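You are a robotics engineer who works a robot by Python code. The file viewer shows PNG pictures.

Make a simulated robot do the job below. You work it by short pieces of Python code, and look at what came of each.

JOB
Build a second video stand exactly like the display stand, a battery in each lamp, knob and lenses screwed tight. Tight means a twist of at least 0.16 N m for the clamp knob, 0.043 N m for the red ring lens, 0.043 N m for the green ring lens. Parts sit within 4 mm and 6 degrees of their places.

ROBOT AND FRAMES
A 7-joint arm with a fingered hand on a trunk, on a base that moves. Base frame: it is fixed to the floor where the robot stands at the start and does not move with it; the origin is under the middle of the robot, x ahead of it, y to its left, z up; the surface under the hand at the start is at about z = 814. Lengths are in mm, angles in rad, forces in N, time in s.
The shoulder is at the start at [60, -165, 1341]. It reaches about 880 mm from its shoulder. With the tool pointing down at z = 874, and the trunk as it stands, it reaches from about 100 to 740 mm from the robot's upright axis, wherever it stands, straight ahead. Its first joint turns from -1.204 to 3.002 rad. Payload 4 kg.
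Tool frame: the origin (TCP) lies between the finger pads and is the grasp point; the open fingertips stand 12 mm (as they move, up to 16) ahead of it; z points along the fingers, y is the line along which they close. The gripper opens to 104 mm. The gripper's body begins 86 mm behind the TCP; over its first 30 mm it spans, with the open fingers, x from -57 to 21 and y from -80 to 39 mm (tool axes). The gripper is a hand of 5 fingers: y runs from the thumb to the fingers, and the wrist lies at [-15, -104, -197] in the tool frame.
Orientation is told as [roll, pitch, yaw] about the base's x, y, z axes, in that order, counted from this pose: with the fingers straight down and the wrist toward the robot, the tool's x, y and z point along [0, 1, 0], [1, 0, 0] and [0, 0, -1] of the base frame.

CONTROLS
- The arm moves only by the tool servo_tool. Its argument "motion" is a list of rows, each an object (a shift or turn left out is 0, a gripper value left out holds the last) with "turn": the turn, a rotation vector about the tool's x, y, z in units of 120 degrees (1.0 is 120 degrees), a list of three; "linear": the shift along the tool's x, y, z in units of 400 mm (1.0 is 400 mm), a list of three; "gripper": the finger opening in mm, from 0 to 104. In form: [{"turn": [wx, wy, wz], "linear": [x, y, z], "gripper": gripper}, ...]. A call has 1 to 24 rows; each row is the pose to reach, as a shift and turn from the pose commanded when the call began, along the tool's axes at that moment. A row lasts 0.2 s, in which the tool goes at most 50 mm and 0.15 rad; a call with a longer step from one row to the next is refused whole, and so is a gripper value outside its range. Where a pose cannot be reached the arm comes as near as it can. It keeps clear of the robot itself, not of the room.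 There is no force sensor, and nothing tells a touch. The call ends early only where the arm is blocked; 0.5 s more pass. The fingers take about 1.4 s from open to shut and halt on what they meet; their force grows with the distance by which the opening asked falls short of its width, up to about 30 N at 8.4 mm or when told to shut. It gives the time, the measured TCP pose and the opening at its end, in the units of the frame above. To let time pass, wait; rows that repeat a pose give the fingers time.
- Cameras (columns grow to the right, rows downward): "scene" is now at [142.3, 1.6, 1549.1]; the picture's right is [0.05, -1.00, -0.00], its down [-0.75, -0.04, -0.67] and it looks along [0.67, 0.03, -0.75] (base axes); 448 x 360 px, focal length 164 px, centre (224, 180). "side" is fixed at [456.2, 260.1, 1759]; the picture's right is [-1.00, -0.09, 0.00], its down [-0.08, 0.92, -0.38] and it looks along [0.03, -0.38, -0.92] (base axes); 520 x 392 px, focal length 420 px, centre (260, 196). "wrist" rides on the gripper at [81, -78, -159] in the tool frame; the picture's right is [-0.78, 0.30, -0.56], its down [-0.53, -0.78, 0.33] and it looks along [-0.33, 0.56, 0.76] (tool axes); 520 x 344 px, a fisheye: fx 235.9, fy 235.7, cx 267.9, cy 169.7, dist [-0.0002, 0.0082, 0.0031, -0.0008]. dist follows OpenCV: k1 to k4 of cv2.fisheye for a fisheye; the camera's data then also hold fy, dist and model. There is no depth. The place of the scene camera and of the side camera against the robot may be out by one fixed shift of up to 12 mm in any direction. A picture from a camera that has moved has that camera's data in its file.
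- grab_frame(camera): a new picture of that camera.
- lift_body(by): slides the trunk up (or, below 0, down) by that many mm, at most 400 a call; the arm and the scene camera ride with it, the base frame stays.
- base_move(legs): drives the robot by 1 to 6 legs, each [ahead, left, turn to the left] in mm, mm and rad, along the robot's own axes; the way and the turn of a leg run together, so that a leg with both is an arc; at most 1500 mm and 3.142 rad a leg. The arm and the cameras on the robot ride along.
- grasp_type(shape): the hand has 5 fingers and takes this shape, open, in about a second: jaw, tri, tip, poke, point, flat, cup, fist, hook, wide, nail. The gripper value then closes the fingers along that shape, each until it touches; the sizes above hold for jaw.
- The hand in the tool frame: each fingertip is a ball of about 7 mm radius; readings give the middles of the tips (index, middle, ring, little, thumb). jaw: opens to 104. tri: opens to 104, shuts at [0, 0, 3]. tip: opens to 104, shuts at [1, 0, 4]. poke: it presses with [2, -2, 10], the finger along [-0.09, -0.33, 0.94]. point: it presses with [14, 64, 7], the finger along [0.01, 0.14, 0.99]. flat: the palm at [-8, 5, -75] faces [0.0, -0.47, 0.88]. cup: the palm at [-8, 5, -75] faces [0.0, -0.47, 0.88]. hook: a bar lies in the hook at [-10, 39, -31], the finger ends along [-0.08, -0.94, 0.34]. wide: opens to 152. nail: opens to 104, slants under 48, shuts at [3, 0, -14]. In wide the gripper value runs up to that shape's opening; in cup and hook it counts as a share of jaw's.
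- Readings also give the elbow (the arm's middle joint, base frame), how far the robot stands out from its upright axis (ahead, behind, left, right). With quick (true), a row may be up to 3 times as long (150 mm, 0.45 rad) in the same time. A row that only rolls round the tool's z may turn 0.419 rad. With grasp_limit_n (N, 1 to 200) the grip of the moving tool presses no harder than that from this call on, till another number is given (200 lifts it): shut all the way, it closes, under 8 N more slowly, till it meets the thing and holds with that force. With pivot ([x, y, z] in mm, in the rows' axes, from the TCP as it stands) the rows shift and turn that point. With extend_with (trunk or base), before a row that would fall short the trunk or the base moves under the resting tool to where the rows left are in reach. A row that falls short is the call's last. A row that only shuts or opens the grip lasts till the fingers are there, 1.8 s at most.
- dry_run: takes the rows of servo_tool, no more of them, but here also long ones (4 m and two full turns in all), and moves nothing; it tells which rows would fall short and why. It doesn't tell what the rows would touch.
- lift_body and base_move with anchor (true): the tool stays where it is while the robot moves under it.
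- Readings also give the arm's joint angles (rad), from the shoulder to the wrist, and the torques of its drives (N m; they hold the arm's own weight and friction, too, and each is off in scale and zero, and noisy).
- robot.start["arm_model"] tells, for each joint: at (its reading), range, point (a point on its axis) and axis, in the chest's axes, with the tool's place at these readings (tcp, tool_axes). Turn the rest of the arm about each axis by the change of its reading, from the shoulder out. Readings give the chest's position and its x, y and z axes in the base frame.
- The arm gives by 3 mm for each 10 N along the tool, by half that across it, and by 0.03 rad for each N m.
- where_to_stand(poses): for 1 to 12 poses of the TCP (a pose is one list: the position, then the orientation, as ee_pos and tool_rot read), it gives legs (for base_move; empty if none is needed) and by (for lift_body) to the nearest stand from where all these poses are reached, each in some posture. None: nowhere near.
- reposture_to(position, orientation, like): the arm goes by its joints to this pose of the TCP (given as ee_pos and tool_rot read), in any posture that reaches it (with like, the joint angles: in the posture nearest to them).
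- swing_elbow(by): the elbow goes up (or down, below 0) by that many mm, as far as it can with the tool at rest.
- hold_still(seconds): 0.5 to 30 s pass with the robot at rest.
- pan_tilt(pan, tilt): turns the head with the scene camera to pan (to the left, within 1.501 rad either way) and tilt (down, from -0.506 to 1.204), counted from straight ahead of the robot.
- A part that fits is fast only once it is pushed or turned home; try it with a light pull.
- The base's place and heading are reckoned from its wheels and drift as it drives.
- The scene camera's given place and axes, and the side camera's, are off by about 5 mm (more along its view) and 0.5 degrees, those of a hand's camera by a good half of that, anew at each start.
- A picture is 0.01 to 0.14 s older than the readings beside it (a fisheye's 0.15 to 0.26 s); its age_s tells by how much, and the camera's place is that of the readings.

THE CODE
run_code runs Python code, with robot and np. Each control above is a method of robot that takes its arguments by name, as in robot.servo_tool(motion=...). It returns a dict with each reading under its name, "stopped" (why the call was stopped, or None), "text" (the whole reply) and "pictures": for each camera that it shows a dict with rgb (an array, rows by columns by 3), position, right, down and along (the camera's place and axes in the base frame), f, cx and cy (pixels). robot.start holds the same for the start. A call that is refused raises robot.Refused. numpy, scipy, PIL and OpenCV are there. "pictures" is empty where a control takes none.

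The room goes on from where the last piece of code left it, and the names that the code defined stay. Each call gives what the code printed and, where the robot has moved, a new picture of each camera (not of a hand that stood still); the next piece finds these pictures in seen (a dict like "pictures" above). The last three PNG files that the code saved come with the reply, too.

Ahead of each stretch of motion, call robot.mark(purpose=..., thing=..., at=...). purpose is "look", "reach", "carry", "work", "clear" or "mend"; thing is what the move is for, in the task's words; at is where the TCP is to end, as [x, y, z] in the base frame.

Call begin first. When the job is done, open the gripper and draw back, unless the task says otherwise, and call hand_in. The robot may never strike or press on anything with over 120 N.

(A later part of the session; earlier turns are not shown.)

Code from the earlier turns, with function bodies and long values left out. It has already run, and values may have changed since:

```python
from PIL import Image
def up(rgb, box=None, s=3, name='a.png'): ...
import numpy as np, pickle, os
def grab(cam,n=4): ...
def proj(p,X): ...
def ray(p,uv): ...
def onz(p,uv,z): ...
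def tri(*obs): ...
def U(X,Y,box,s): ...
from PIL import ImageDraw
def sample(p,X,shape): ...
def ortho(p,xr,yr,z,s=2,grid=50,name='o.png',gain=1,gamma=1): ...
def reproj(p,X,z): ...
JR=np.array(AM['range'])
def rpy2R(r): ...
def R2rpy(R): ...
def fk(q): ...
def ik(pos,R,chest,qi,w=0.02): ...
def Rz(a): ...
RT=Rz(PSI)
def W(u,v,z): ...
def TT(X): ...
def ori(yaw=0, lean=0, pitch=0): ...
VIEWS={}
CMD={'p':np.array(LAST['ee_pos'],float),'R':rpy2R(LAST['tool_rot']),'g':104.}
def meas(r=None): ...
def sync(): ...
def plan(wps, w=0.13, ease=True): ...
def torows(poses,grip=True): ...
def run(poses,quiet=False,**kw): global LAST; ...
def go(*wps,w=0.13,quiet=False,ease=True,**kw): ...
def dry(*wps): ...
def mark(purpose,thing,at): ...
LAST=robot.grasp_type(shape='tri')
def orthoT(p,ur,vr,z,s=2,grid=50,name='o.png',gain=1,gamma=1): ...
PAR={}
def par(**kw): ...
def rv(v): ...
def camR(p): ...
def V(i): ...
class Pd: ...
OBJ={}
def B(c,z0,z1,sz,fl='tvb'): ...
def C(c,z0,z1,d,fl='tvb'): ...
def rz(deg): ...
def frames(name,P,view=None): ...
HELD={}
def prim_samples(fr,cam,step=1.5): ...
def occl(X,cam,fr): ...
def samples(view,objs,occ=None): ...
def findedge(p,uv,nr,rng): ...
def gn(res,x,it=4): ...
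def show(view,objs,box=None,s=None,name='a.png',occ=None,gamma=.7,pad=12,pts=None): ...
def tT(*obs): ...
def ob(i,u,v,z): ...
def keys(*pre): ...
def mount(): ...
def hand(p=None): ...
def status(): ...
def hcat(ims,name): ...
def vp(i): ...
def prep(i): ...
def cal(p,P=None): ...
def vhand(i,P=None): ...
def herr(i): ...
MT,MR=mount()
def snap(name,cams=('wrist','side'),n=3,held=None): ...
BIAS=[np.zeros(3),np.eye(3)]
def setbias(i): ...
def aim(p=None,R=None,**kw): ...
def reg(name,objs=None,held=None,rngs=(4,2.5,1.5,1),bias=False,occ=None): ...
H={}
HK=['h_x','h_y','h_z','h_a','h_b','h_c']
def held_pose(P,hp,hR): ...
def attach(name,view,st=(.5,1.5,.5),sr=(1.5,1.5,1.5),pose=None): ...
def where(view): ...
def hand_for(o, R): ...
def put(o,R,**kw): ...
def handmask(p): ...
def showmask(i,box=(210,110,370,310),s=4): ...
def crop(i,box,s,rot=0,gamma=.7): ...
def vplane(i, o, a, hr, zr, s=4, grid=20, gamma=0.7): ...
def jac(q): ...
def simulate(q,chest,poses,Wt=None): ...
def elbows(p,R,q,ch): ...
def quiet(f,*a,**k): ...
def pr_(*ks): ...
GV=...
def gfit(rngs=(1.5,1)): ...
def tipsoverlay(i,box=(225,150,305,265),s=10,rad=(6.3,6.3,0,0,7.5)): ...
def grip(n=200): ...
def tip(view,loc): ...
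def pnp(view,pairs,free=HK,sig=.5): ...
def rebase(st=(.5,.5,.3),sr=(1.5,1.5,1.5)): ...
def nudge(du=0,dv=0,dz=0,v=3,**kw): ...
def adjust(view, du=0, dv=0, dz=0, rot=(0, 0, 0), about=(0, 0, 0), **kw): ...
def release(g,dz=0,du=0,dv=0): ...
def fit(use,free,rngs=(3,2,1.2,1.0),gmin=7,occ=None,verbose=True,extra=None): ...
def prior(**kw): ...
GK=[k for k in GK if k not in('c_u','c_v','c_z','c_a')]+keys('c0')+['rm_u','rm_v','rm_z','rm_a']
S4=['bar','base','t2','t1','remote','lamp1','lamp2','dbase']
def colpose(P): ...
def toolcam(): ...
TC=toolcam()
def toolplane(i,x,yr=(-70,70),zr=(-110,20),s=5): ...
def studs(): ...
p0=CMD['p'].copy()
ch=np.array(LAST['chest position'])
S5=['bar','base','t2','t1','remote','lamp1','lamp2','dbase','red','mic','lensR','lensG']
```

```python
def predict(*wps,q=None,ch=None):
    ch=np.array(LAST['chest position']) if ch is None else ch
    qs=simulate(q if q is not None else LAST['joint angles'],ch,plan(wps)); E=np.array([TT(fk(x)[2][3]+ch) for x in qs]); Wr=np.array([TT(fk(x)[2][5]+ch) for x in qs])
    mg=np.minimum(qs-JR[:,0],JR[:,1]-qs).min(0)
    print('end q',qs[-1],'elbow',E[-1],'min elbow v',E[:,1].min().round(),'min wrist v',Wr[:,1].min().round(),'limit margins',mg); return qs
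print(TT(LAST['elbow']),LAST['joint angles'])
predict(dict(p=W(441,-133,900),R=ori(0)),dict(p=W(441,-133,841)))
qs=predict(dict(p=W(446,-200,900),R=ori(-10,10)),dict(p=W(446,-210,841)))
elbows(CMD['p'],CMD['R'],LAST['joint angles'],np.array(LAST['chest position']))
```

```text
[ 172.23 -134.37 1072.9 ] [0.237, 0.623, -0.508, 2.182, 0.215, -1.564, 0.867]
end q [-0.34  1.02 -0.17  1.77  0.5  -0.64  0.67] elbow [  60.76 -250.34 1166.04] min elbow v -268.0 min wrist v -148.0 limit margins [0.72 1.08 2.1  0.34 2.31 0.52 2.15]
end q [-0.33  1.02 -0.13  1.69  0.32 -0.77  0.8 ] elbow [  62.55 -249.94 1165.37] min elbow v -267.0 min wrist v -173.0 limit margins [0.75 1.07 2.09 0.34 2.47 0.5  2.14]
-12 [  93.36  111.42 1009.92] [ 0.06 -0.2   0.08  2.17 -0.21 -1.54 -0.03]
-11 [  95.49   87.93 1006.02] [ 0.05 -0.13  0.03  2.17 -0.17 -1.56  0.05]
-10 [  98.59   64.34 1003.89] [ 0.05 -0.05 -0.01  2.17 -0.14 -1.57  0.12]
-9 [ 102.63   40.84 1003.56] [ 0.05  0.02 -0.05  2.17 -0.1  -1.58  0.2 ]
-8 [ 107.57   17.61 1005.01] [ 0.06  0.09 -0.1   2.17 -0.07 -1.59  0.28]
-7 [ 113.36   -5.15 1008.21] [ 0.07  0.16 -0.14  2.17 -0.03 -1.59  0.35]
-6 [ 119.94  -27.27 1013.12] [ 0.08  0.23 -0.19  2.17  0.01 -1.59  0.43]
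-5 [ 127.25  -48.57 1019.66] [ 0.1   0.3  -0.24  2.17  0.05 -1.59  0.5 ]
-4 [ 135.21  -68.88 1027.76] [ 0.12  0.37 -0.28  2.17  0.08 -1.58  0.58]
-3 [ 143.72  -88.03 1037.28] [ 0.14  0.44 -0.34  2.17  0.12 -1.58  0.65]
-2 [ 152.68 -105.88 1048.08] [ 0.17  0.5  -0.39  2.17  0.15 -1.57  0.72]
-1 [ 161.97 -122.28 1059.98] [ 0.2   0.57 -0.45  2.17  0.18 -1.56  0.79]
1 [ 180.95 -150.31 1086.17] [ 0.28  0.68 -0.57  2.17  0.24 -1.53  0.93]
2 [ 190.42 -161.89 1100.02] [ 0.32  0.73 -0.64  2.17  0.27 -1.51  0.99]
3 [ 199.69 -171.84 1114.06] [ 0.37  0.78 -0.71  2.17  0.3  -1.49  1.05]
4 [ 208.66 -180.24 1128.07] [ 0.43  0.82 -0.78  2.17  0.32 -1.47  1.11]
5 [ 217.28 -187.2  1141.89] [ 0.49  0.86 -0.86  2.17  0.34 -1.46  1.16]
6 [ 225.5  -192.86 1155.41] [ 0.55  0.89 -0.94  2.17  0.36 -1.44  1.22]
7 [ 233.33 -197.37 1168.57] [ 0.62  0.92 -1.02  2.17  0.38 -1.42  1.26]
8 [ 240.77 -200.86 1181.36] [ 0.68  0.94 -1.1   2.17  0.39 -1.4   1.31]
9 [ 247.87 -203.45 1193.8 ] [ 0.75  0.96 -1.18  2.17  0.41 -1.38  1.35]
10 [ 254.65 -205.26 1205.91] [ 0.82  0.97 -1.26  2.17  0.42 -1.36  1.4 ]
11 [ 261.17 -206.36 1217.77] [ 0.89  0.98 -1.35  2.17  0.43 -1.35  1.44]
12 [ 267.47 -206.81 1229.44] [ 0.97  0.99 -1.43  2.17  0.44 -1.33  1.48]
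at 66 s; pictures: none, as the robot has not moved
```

```python
def swung(dz,q=None):
    ch=np.array(LAST['chest position']); qq=np.array(q if q is not None else LAST['joint angles'],float); p,R=fk(qq)[:2]; z0=fk(qq)[2][3][2]
    for i in range(200):
        J=jac(qq)[0]; n=np.linalg.svd(J)[2][-1]; z=fk(qq)[2][3][2]; s=(fk(qq+.01*n)[2][3][2]-z)/.01
        if abs(z-z0-dz)<1 or abs(s)<5: break
        qq=simulate(qq+.02*n*np.sign(s*(z0+dz-z)),ch,[(p+ch,R,0)])[0]
    return qq
for dz in(-45,-55,-62):
    q=swung(dz); print(dz,q,TT(fk(q)[2][3]+np.array(LAST['chest position'])))
    predict(dict(p=W(441,-133,900),R=ori(0)),dict(p=W(441,-133,841)),q=q)
    predict(dict(p=W(446,-200,900),R=ori(-10,10)),dict(p=W(446,-210,841)),q=q)
```

```text
-45 [ 0.12  0.37 -0.29  2.18  0.08 -1.61  0.58] [ 135.34  -68.11 1027.52]
end q [-0.35  0.67  0.15  1.77  0.57 -0.83  0.19] elbow [  20.9  -179.16 1085.73] min elbow v -194.0 min wrist v -148.0 limit margins [0.77 0.81 2.33 0.34 2.26 0.47 2.44]
end q [-0.32  0.68  0.19  1.69  0.34 -0.89  0.33] elbow [  29.58 -181.16 1086.17] min elbow v -192.0 min wrist v -173.0 limit margins [0.81 0.81 2.32 0.34 2.49 0.45 2.43]
-55 [ 0.09  0.29 -0.23  2.18  0.03 -1.61  0.49] [ 126.    -44.31 1018.26]
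end q [-0.33  0.57  0.22  1.77  0.57 -0.89  0.08] elbow [  17.25 -155.23 1067.51] min elbow v -169.0 min wrist v -148.0 limit margins [0.81 0.73 2.29 0.34 2.27 0.46 2.53]
end q [-0.3   0.59  0.26  1.69  0.33 -0.92  0.22] elbow [  27.6  -159.39 1069.  ] min elbow v -169.0 min wrist v -173.0 limit margins [0.84 0.73 2.27 0.34 2.51 0.44 2.52]
-62 [ 0.08  0.21 -0.18  2.18 -0.01 -1.61  0.41] [ 117.53  -19.21 1011.13]
end q [-0.3   0.49  0.29  1.77  0.55 -0.94 -0.03] elbow [  16.57 -130.93 1051.74] min elbow v -144.0 min wrist v -148.0 limit margins [0.84 0.65 2.23 0.34 2.28 0.45 2.62]
end q [-0.27  0.51  0.32  1.69  0.32 -0.95  0.12] elbow [  28.16 -137.45 1054.07] min elbow v -146.0 min wrist v -173.0 limit margins [0.87 0.64 2.22 0.34 2.53 0.44 2.61]
at 66 s; pictures: none, as the robot has not moved
```

```python
mark('reach','red ring lens',W(PAR['lr_u'],PAR['lr_v'],841))
LAST=robot.swing_elbow(by=-62); print(LAST['stopped'],TT(LAST['elbow']),LAST['joint angles']); status()
BIAS[0]=W(-1.8,.3,0); BIAS[1]=rv(RT@np.radians([.15,.25,0]))
wp=[aim(W(450,0,975),ori(0),b=50),aim(W(PAR['lr_u'],PAR['lr_v'],885),ori(0),g=44)]
qs=predict(*wp)
if min(TT(fk(x)[2][3]+ch)[1] for x in qs)>-175:
    go(*wp); print(TT(LAST['elbow']))
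    reg('40',S5,bias=True); fit({'40w':['lensR']},['lr_u','lr_v'],rngs=(2,1))
    show('40w',S5,(120,110,340,330),6,'a.png')
```

```text
None [ 123.67  -28.18 1015.  ] [0.084, 0.248, -0.197, 2.182, 0.016, -1.611, 0.445]
t 67.1 T [467.57 110.55 987.15] err [-2.43  0.55  2.15] [0.17 0.32 0.  ] ee-err [-2.71  0.04  1.2 ] open 49.4 tq [9.72, 2.43, 0.68, 5.74, -0.24, 0.73, 0.09] 
end q [-0.32  0.54  0.32  1.88  0.58 -1.03  0.04] elbow [  17.95 -148.37 1062.81] min elbow v -148.0 min wrist v -148.0 limit margins [0.84 0.69 2.25 0.31 2.28 0.44 2.58]
t 69.8 T [ 440.15 -132.53  885.7 ] err [-3.26  1.26  0.7 ] [ 0.04  0.13 -0.01] ee-err [-1.7   1.01  1.7 ] open 44.2 tq [4.85, 8.52, 3.66, 5.83, 0.07, 0.7, 0.09] 
[  17.55 -144.35 1059.3 ]
40 hand [ 440.73 -132.61  886.4 ] err [-2.68  1.18  1.4 ] [ 0.04  0.14 -0.  ] corr [ 0.07  0.   -0.26 -0.03 -0.04 -0.08] {'40w': (1035, 0.22)}
lr_u=441.80(0.16) lr_v=-133.22(0.16)
{'40w': (75, 0.14)}
40w box (120, 110, 340, 330) s 6
at 70 s; pictures: scene, wrist, side, a.png
```

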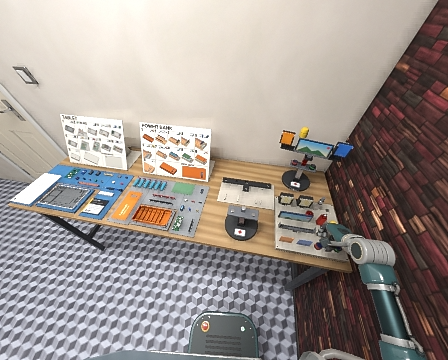

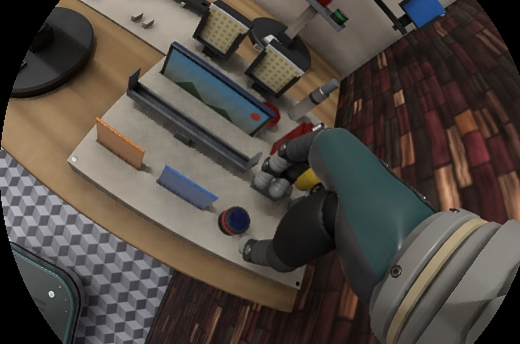

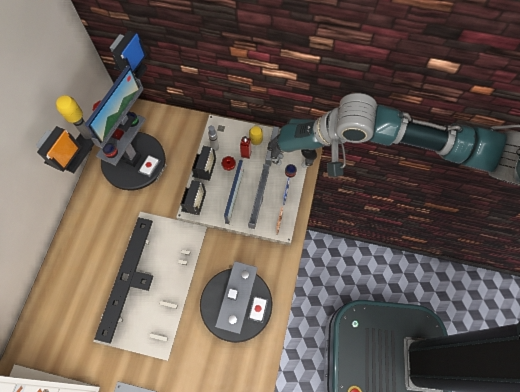

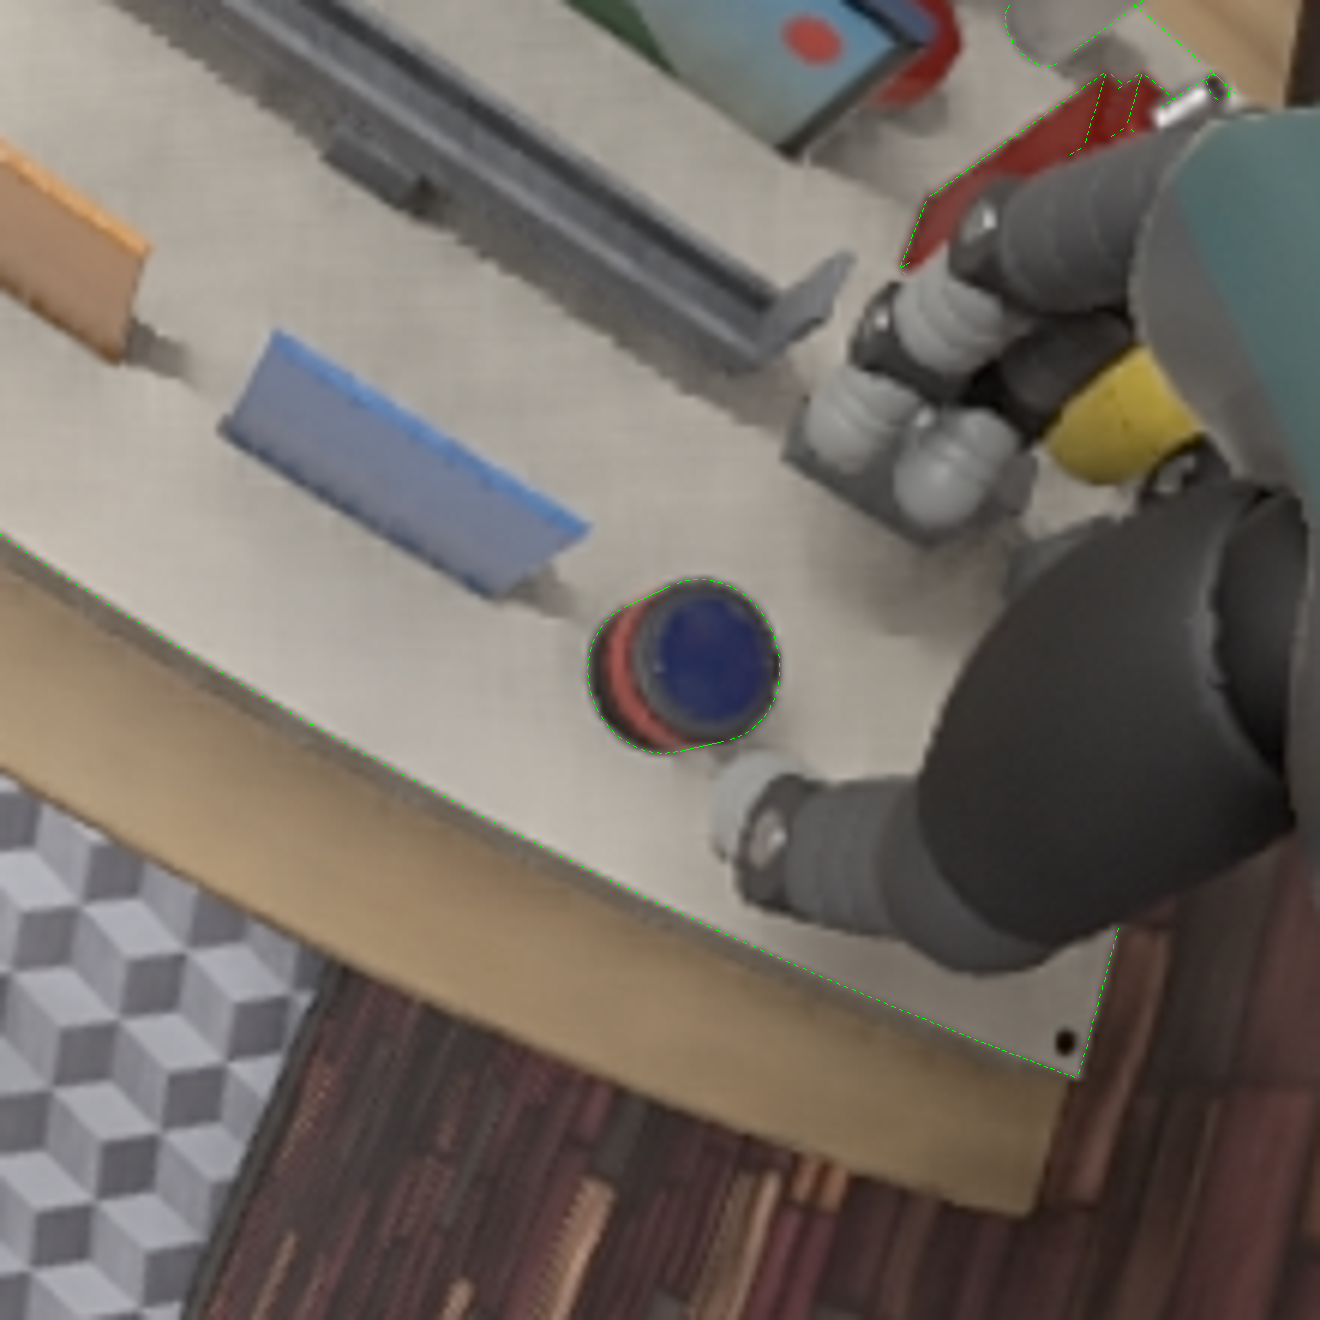

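```python
par(l_g=(20,1),l_gz=(0,1))
OBJ['lensR']=lambda P:((P.lr_u,P.lr_v,P.lr_z),np.eye(3),[C((0,0),0,P.l_H,P.l_D,'tvbs'),C((0,0),P.l_H,P.l_H+P.l_gz,P.l_g,'t')])
OBJ['lensG']=lambda P:((P.lg_u,P.lg_v,P.lg_z),np.eye(3),[C((0,0),0,P.l_H,P.l_D,'tvbs'),C((0,0),P.l_H,P.l_H+P.l_gz,P.l_g,'t')])
par(lr_z=(PAR['t1_z'],.5),l_H=(19.5,.5),l_gz=(.5,.5))
fit({'40w':['lensR'],'39s':['lensR'],'10w':['lensR'],'9w':['lensR']},['lr_u','lr_v','lr_z','l_H','l_D','l_g','l_gz'],rngs=(1.5,1))
gl=W(PAR['lr_u']-.5,PAR['lr_v'],PAR['lr_z']+PAR['l_H']-3)
go(aim(gl+[0,0,12],ori(0),g=40),aim(gl,ori(0),g=37,v=6))
grip(7)
reg('41',[o for o in S5 if o!='lensR'],held='lensR',occ=['lensR'])
attach('lensR','41w',st=(1.5,1.5,.3),sr=(1,1,.01))
fit({'41w':['lensR']},HK[:5],rngs=(3,2,1)); where('41w')
show('41w',S5,(200,140,320,270),9,'a.png');
```

```text
lr_u=441.67(0.08) lr_v=-133.46(0.11) lr_z=822.44(0.30) l_H=19.54(0.36) l_D=27.20(0.18) l_g=20.45(0.21) l_gz=0.63(0.32)
{'40w': (119, 0.2), '39s': (43, 0.13), '10w': (42, 0.16), '9w': (75, 0.12)}
t 71.1 T [ 441.77 -134.15  837.75] err [-2.09  0.49  0.17] [ 0.    0.06 -0.04] ee-err [-1.37 -0.15 -0.18] open 36.8 tq [4.99, 8.48, 3.19, 5.95, 0.12, 0.85, 0.03] 
t 72.2 T [ 441.94 -134.05  838.1 ] err [-1.91  0.6   0.52] [-0.    0.03 -0.03] ee-err [-1.17 -0.12  0.32] open 20.1 tq [4.3, 8.75, 3.23, 5.83, 0.18, 0.88, 0.07] 
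[[8.7, 18.4, 4.4], [-8.4, 17.2, 4.7], [-25.5, -7.2, -57.4], [-36.2, -8.1, -64.1], [-0.3, -19.8, 3.0]]
41 hand [ 441.91 -133.34  838.84] err [-1.95  1.31  1.26] [0.06 0.09 0.02] corr [-0.13 -0.55 -1.21 -0.   -0.13 -0.06] {'41w': (862, 0.23)}
in hand [-0.13 -0.25 16.4 ]
h_x=0.36(0.21) h_y=0.25(0.28) h_z=-0.05(0.29) h_a=0.32(0.66) h_b=-0.08(0.71)
{'41w': (85, 0.2)}
held at [ 441.93 -133.1   822.49] rot [ 0.32 -0.08 -0.  ]
41w box (200, 140, 320, 270) s 9
at 72 s; pictures: scene, wrist, side, a.png
```

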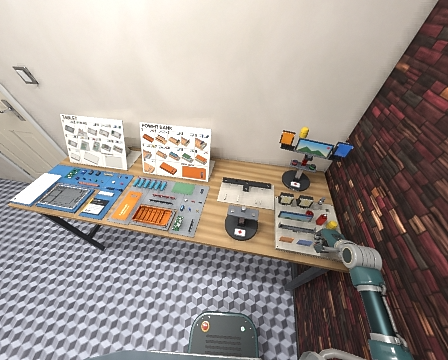

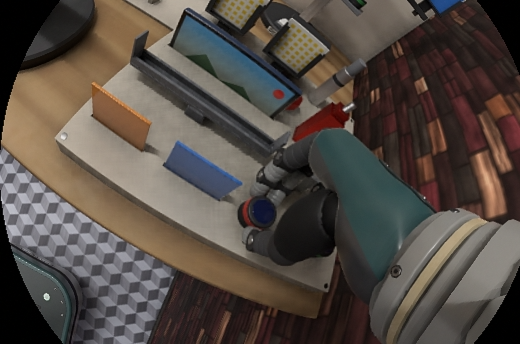

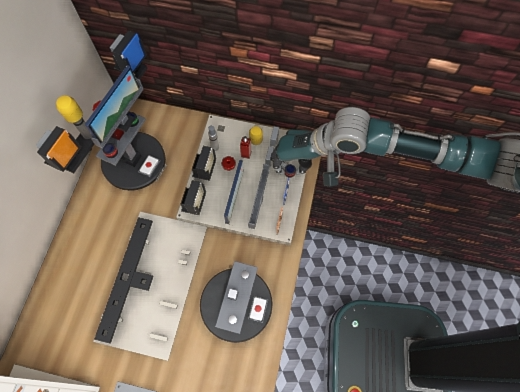

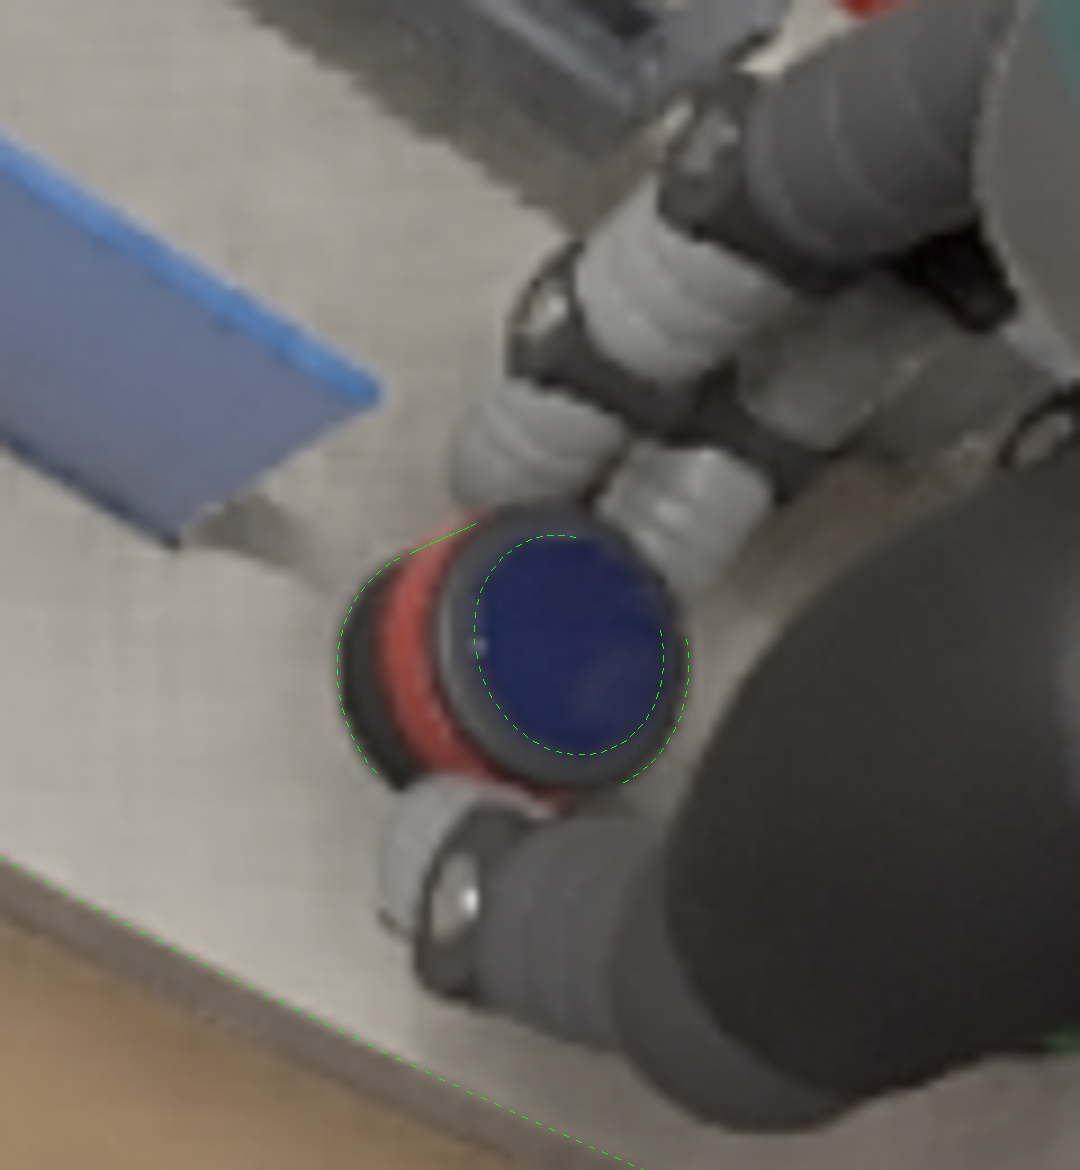

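```python
PAR['h_a']=PAR['h_b']=0
sL,sR=studs(); print(sL,sR)
BIAS[0]=W(-1.5,.5,1); BIAS[1]=rv(RT@np.radians([.15,.25,0]))
p0=CMD['p'].copy()
wp=[dict(p=p0+[0,0,14],v=9),dict(p=p0+W(0,10,90),b=40),put([455,60,975],rz(25),b=60),put(sL+[0,0,45],rz(122),b=20),put(sL+[0,0,9],rz(125),v=8)]
qs=predict(*wp)
mark('carry','red ring lens',hand_for(sL+[0,0,4],rz(125))[0])
go(*wp,w=.145); print(LAST['joint angles'],TT(LAST['elbow']))
S6=['bar','base','t2','t1','remote','shelf','col','dbase','lamp1','lamp2']
reg('42',S6,held='lensR',occ=['lensR'])
fit({'42w':['lensR']},HK[:5],rngs=(2,1)); where('42w')
show('42w',S6+['lensR'],(60,40,360,344),4,'a.png');
```

```text
[483.46 245.26 933.01] [480.83 157.3  933.01]
end q [ 0.72  0.31 -0.66  1.34  1.29 -1.7  -1.4 ] elbow [ 301.59  -19.58 1105.08] min elbow v -154.0 min wrist v -149.0 limit margins [0.85 0.71 1.9  0.35 1.56 0.28 1.6 ]
t 78.4 T [484.23 245.06 957.39] err [-0.93  0.18  0.02] [0.19 0.28 0.06] ee-err [-1.48 -0.98  0.33] open 19.9 tq [17.39, 0.33, 3.75, 4.94, 1.01, 0.08, 0.02] 
[0.712, 0.325, -0.668, 1.365, 1.302, -1.693, -1.382] [ 301.68  -21.25 1102.9 ]
42 hand [484.69 243.48 958.68] err [-0.47 -1.39  1.32] [ 0.16  0.24 -0.32] corr [ 0.08 -0.14 -1.41 -0.2   0.1   0.23] {'42w': (910, 0.16)}
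h_x=0.86(0.20) h_y=1.70(0.30) h_z=-0.03(0.29) h_a=0.43(0.64) h_b=-0.20(0.76)
{'42w': (62, 0.13)}
held at [483.25 244.27 942.32] rot [  0.45   0.34 124.68]
42w box (60, 40, 360, 344) s 4
at 78 s; pictures: scene, wrist, side, a.png
```

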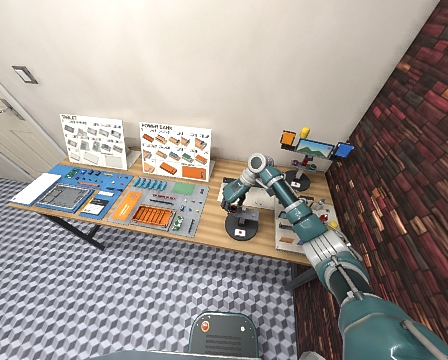

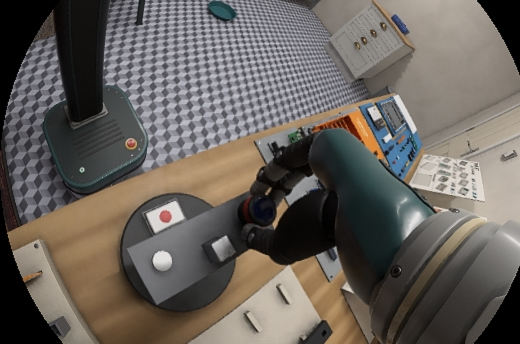

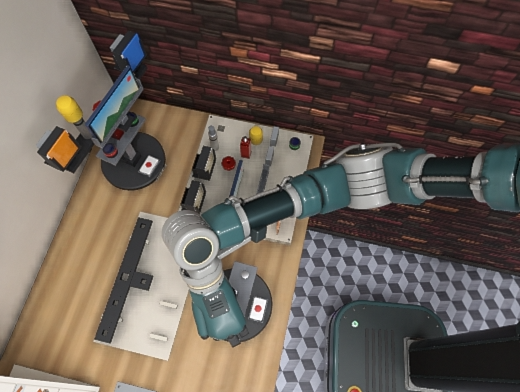

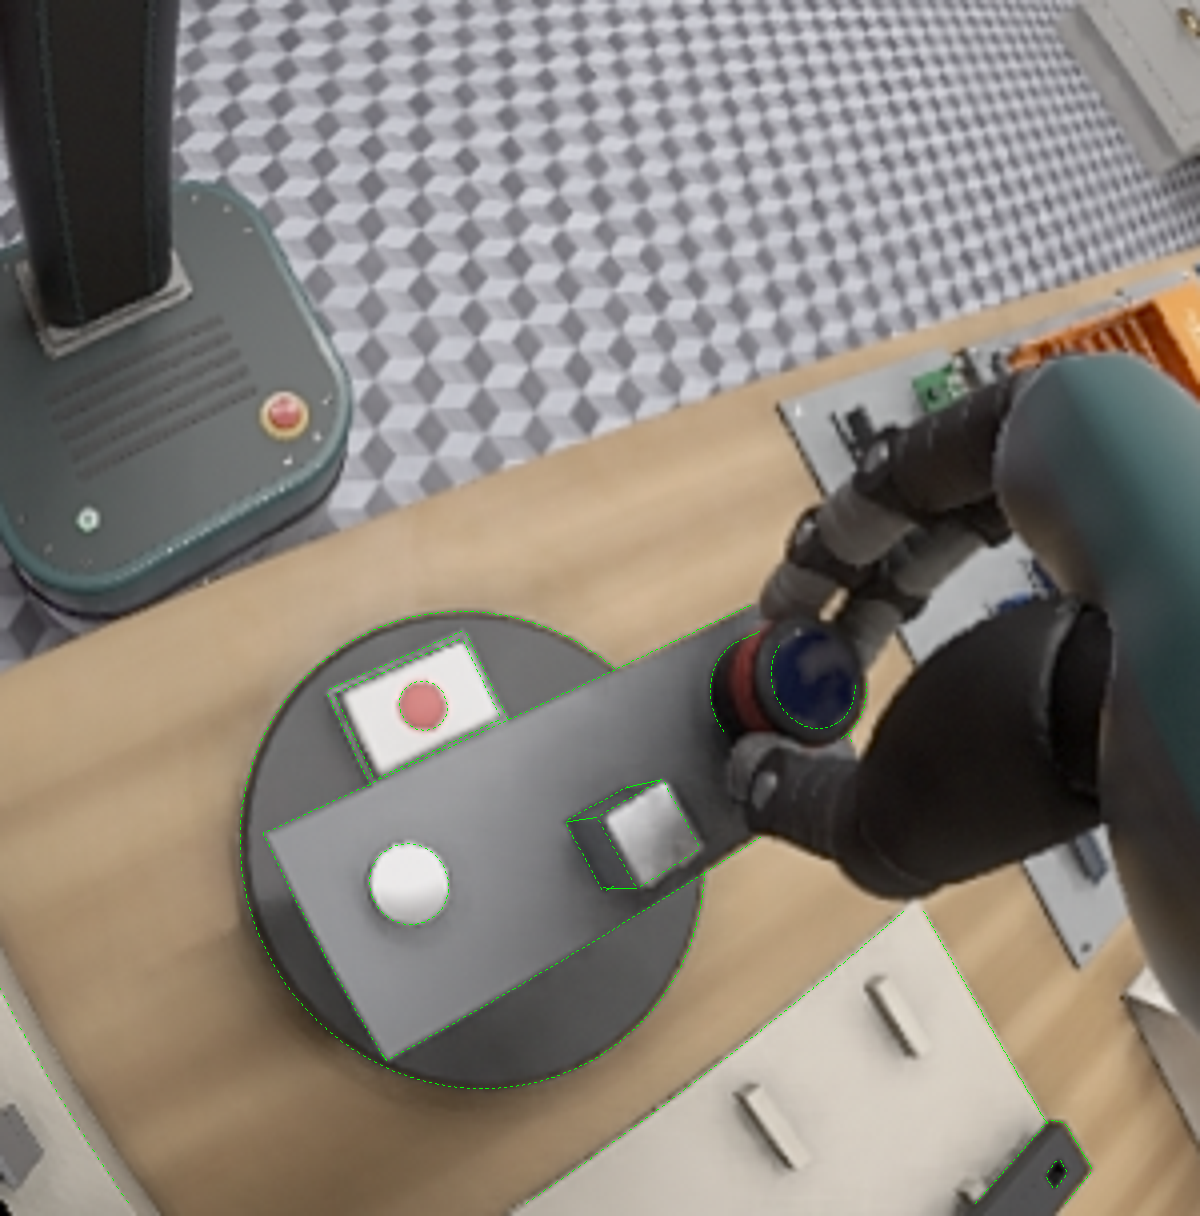

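```python
par(s0_u=645.1,s0_v=270.89,s0_z=820.77,s0_a=-.92)
OBJ['shelf0']=lambda P:((P.s0_u,P.s0_v,P.s0_z),rz(P.s0_a),OBJ['shelf'](P)[2])
for v in GV: GV[v]=[o if o!='shelf' else 'shelf0' for o in GV[v] if o not in('col',)]
GV['39w']=S5+['shelf','col']; GV['39s']=['shelf','col','base','bar','t2']; GV['40w']=S5; GV['42w']=S6
VIEWS['42w']['excl']=[[(233,195),(280,190),(280,232),(233,232)]]; VIEWS['42w'].pop('_mask',None)
for v in ('13w','17w','24w','8w','9w','10w','11w','28w'): GV[v]=[o for o in GV[v]]
GK=list(dict.fromkeys(GK+keys('s0')+['c_u','c_v','c_z','c_a','c_ru','c_rv']))
prior(sh_u=(494,2),sh_v=(201,2),c_u=(494,2),c_v=(201,2),lr_z=(822.4,2))
gfit((1.5,1))
VIEWS['42w']['excl']=[]; VIEWS['42w'].pop('_mask',None)
fit({'42w':['lensR']},HK[:5],rngs=(2,1)); where('42w'); sL,sR=studs(); print(sL,sR,herr('42w'))
hcat([show('42w',S6+['lensR'],(220,170,300,250),9,None),crop('42w',(220,170,300,250),9,gamma=.5)],'a.png');
```

```text
bar_u=749.67(0.34) bar_v=202.25(0.35) bar_z=823.25(0.46) bar_a=0.15(0.06) bar_L=279.61(0.23) bar_W=33.82(0.09) bar_T=9.77(0.11) bar_tab=60.00(0.11) bar_h=10.60(0.07) bar_H=16.56(0.12) bar_l=121.99(0.07) bar_m=58.04(0.07) bar_c=44.02(0.07) sh_u=493.89(0.29) sh_v=201.42(0.27) sh_z=932.66(0.48) sh_a=-1.67(0.10) sh_L=129.78(0.15) sh_W=48.28(0.10) sh_T=7.48(0.25) sh_o=7.83(0.06) sh_H=16.98(0.07) sh_s=43.96(0.05) sh_so=11.96(0.06) sh_d=15.35(0.06) sh_sh=4.21(0.13) b_u=493.78(0.31) b_v=201.47(0.29) b_z=812.65(0.46) b_a=-0.82(0.08) b_D=159.44(0.13) b_S=32.67(0.12) b_sh=22.10(0.22) b_H=17.40(0.14) b_fo=50.15(0.06) b_fL=51.21(0.12) b_fW=33.34(0.11) b_fh=7.29(0.20) t2_u=690.32(0.35) t2_v=194.74(0.34) t2_z=802.97(0.45) t2_L=304.71(0.20) t2_W=167.72(0.23) t2_a=0.11(0.05) t1_u=542.51(0.38) t1_v=-103.39(0.36) t1_z=822.55(0.45) t1_L=290.79(0.27) t1_W=275.62(0.23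) t1_a=0.12(0.06) b_ft=2.08(0.07) b_T=11.96(0.26) d_u=835.30(0.45) d_v=-82.55(0.44) d_a=-12.02(0.17) d_z=812.91(0.54) d_rz=13.01(0.21) c_S=21.48(0.14) c_s=15.64(0.10) c_h=26.82(0.42) r_u=559.92(0.39) r_v=-158.11(0.36) r_z=883.72(0.54) r_a=-0.07(0.36) r_S=21.89(0.11) r_s=15.79(0.14) r_h=7.98(0.32) r_d=5.54(0.13) r_t=22.55(0.32) m_u=640.05(0.42) m_v=-157.80(0.38) m_z=823.14(0.58) m_D=19.64(0.15) m_L=73.90(0.48) m_d=13.81(0.13) m_t=93.79(0.41) lr_u=441.53(0.39) lr_v=-133.00(0.36) lr_z=823.07(0.51) lg_u=446.54(0.44) lg_v=-209.30(0.48) lg_z=823.30(0.57) l_D=27.34(0.14) l_H=19.24(0.27) lp1_u=639.71(0.35) lp1_v=2.47(0.34) lp1_z=901.45(0.48) lp1_a=0.06(0.20) lp2_u=639.99(0.38) lp2_v=-87.80(0.34) lp2_z=901.23(0.48) lp2_a=0.06(0.18) lp_W=59.27(0.17) lp_T=20.80(0.08) c0_u=640.60(0.46) c0_v=-215.64(0.50) c0_z=913.66(0.57) c0_a=0.46(0.47) rm_u=444.32(0.32) rm_v=201.83(0.31) rm_z=825.28(0.52) rm_a=-0.95(3.00) s0_u=644.78(0.33) s0_v=271.39(0.32) s0_z=821.14(0.45) s0_a=-0.90(0.07) c_u=494.00(0.40) c_v=201.68(0.34) c_z=924.87(0.62) c_a=-0.69(0.41) c_ru=0.05(0.11) c_rv=0.02(0.16) wtx=3.74(0.30) wty=0.57(0.27) wtz=-3.08(0.41) wrx=-0.05(0.04) wry=-0.23(0.04) wrz=-0.07(0.04) stx=1.67(1.02) sty=-5.95(1.11) stz=2.86(0.67) srx=-0.50(0.07) sry=0.07(0.06) srz=-0.19(0.05) o0x=-1.71(0.66) o0y=1.49(0.74) o0r=0.11(0.10)
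{'0w': (1534, 0.11), '1w': (1246, 0.12), '2w': (1388, 0.1), '3w': (1300, 0.09), '4w': (1154, 0.12), '6w': (1024, 0.13), '8w': (1067, 0.14), '9w': (1388, 0.14), '9s': (912, 0.1), '8s': (1560, 0.13), '10w': (1288, 0.15), '11w': (1309, 0.13), '13w': (1327, 0.11), '17w': (1413, 0.12), '24w': (1395, 0.13), '28w': (750, 0.09), '39w': (1460, 0.12), '39s': (888, 0.11), '40w': (1076, 0.16), '42w': (933, 0.14)} 25.34315586090088
h_x=1.07(0.20) h_y=1.71(0.29) h_z=-0.07(0.29) h_a=0.62(0.65) h_b=-0.11(0.75)
{'42w': (60, 0.16)}
held at [482.99 244.92 942.14] rot [  0.49   0.55 124.71]
[483.18 245.75 932.66] [480.62 157.79 932.66] (array([-0.55, -0.64,  1.11]), array([ 0.2 ,  0.24, -0.29]))
42w box (220, 170, 300, 250) s 9
at 78 s; pictures: a.png
```

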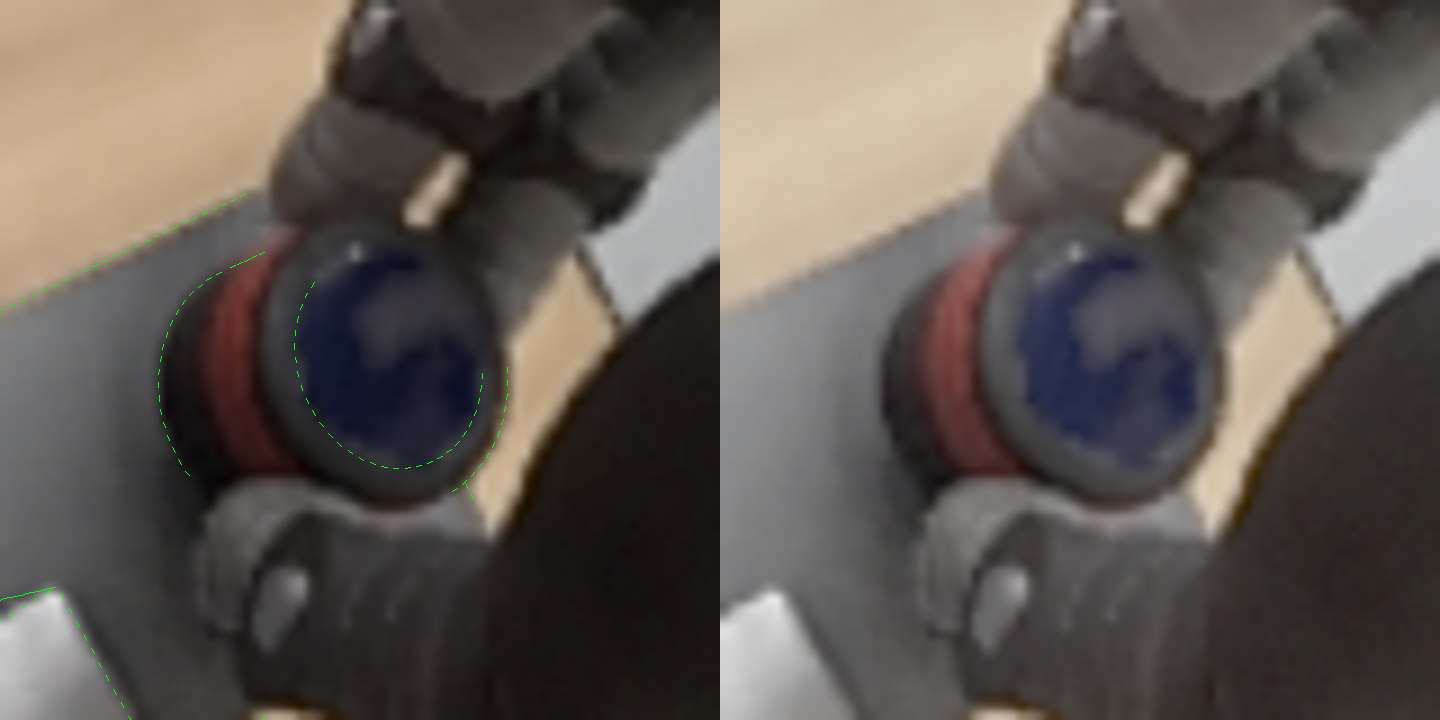

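```python
p0=CMD['p'].copy()
go(dict(p=p0+W(.2,.8,-3.5),v=3),dict(p=p0+W(.2,.8,-7.2),v=2))
reg('43',S6,held='lensR',occ=['lensR'])
fit({'43w':['lensR']},HK[:5],rngs=(2,1)); where('43w')
hcat([show('43w',S6+['lensR'],(220,170,300,250),9,None),crop('43w',(220,170,300,250),9,gamma=.5)],'a.png');
```

```text
t 79.5 T [485.77 246.14 950.77] err [0.41 0.47 0.6 ] [0.22 0.25 0.03] ee-err [-1.61  1.36 -0.37] open 19.9 tq [17.06, 0.69, 3.77, 4.87, 0.89, 0.18, 0.02] 
43 hand [484.56 244.41 950.62] err [-0.79 -1.26  0.45] [0.2 0.2 0. ] corr [-1.44  0.31 -1.63 -0.02  0.01 -0.04] {'43w': (950, 0.17)}
h_x=1.05(0.20) h_y=1.62(0.29) h_z=-0.06(0.29) h_a=0.54(0.72) h_b=0.01(0.77)
{'43w': (64, 0.23)}
held at [483.02 245.03 934.28] rot [  0.27   0.52 125.  ]
43w box (220, 170, 300, 250) s 9
at 80 s; pictures: scene, wrist, side, a.png
```

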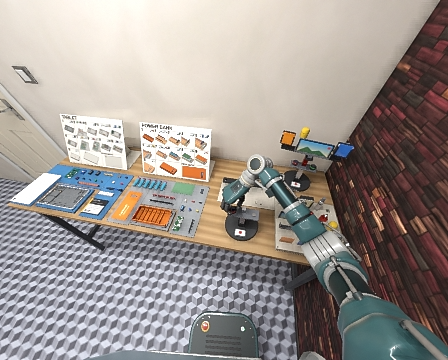

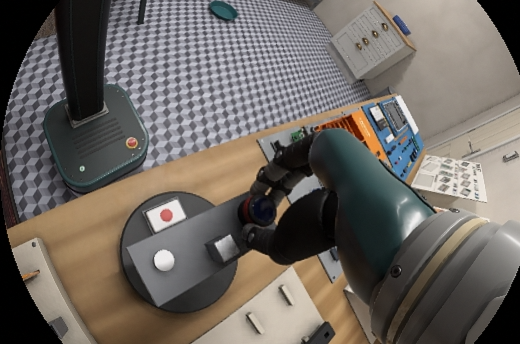

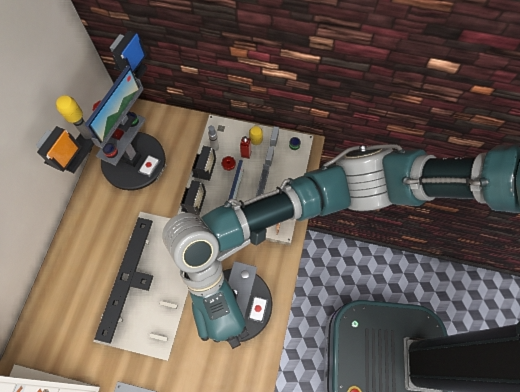

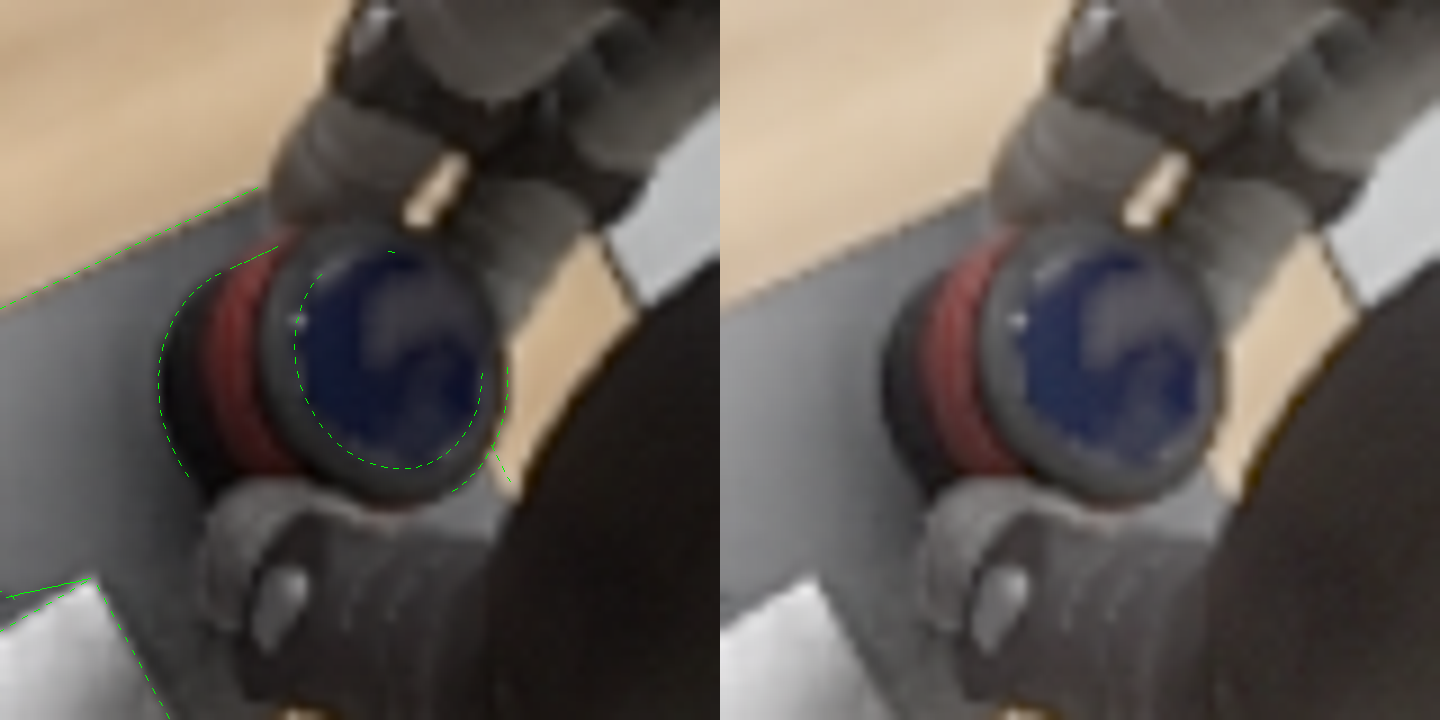

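```python
nudge(0,.3,-2.3,v=1.5)
reg('44',S6,held='lensR',occ=['lensR'])
fit({'44w':['lensR']},HK[:5],rngs=(2,1)); where('44w'); print(LAST['fingertips'])
hcat([show('44w',S6+['lensR'],(220,170,300,250),9,None),crop('44w',(220,170,300,250),9,gamma=.5)],'a.png');
```

```text
t 80.3 T [485.87 247.18 948.55] err [0.51 1.2  0.69] [0.26 0.23 0.04] ee-err [-1.35  1.4   1.13] open 20.4 tq [16.55, 1.08, 3.25, 4.25, 0.59, 0.0, 0.06] 
44 hand [484.38 246.04 948.86] err [-0.98  0.07  1.  ] [ 0.2   0.18 -0.02] corr [-1.05 -0.36 -0.8  -0.05  0.01 -0.02] {'44w': (922, 0.15)}
h_x=1.01(0.20) h_y=1.84(0.28) h_z=-0.08(0.29) h_a=0.68(0.68) h_b=0.29(0.76)
{'44w': (63, 0.23)}
held at [482.76 246.87 932.54] rot [  0.03   0.81 124.98]
[[8.3, 17.4, 3.9], [-8.0, 15.8, 3.8], [-24.8, -5.1, -64.5], [-36.6, -4.6, -70.9], [1.3, -19.0, 2.9]]
44w box (220, 170, 300, 250) s 9
at 80 s; pictures: scene, wrist, side, a.png
```

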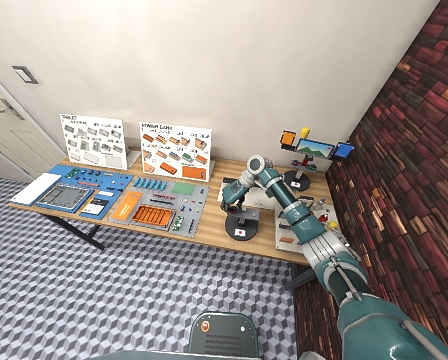

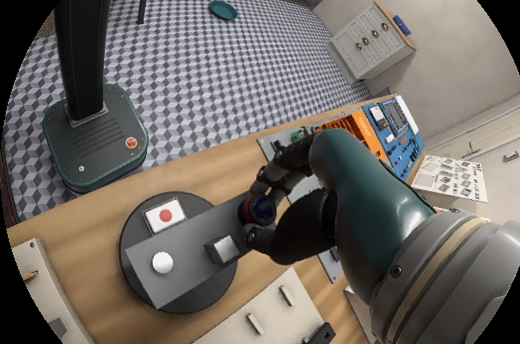

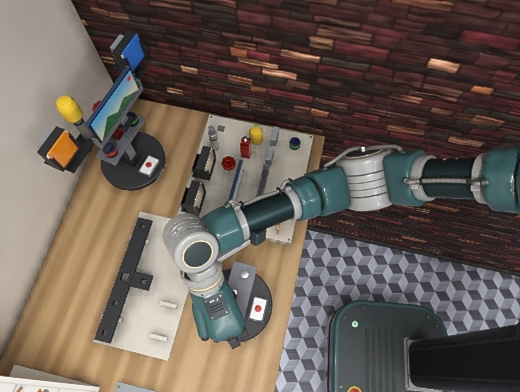

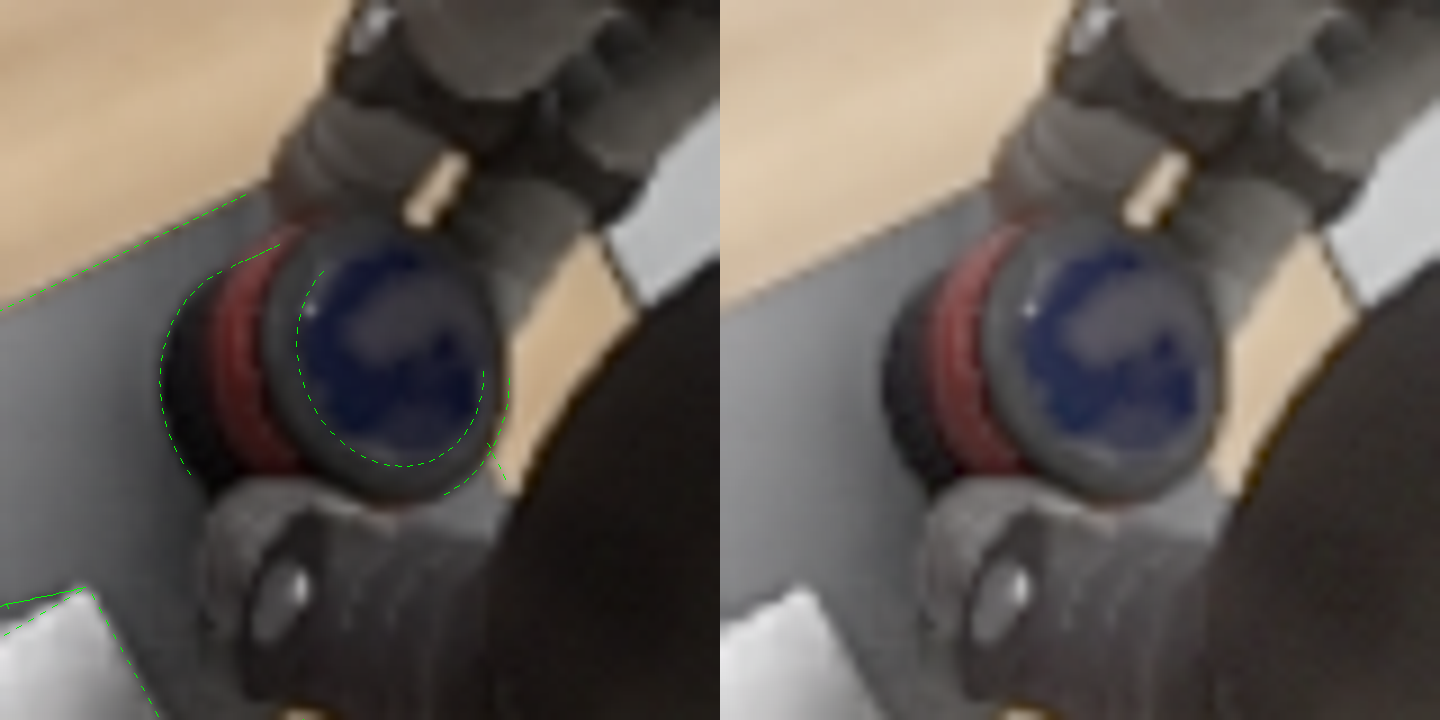

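```python
def arc(c,deg,dz=0,g=None,shift=(0,0),w=.145,dzs=None):
    c=W(c[0],c[1],0); n=int(np.ceil(abs(np.radians(deg))/w))+1; out=[]
    s=np.r_[.5,np.ones(n-2),.5]; s=np.cumsum(s)/s.sum()
    for t in s:
        Q=Rz(np.radians(deg*t)); out.append((c+Q@(CMD['p']-c)+W(shift[0]*t,shift[1]*t,dz*t if dzs is None else dzs(t)),Q@CMD['R'],CMD['g'] if g is None else g(t)))
    return out
def yawnow(): 
    y=TT(CMD['R'][:,1]); return np.degrees(np.arctan2(y[1],y[0]))
def axis_cmd(view):
    # the held part's axis in command space
    o=H['o']+np.array([PAR[k] for k in HK[:3]]); return TT(CMD['p']+CMD['R']@o)[:2]
c=axis_cmd('44w'); print(c,sL,yawnow())
mark('work','red ring lens',CMD['p'])
run(arc(c,-80,dzs=lambda t:-.8*min(1,3*t),shift=(.3,-.4)))
reg('45',S6,held='lensR',occ=['lensR'])
fit({'45w':['lensR']},HK[:5],rngs=(2,1)); where('45w'); print(LAST['fingertips'])
hcat([show('45w',S6+['lensR'],(200,160,300,260),7,None),crop('45w',(220,170,300,250),9,gamma=.5)],'a.png');
```

```text
[483.78 246.74] [483.18 245.75 932.66] 125.020644094074
t 83.0 T [483.05 244.41 948.49] err [-0.55 -0.24  1.42] [ 0.41  0.17 -0.35] ee-err [-1.53  1.34  1.93] open 20.6 tq [12.18, 1.27, 2.01, 5.18, 0.16, 0.5, 0.02] 
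45 hand [482.93 244.4  947.59] err [-0.67 -0.26  0.52] [ 0.27  0.22 -0.3 ] corr [-0.07  0.92  1.02  0.02 -0.01 -0.07] {'45w': (672, 0.21)}
h_x=1.14(0.18) h_y=2.30(0.27) h_z=-0.02(0.29) h_a=-0.52(0.59) h_b=0.69(0.66)
{'45w': (62, 0.22)}
held at [483.6  246.57 931.21] rot [-0.64  0.76 44.71]
[[8.3, 17.4, 3.9], [-8.0, 15.8, 3.8], [-24.9, -3.9, -65.1], [-36.6, -4.6, -70.9], [1.3, -19.0, 2.9]]
45w box (200, 160, 300, 260) s 7
at 83 s; pictures: scene, wrist, side, a.png
```

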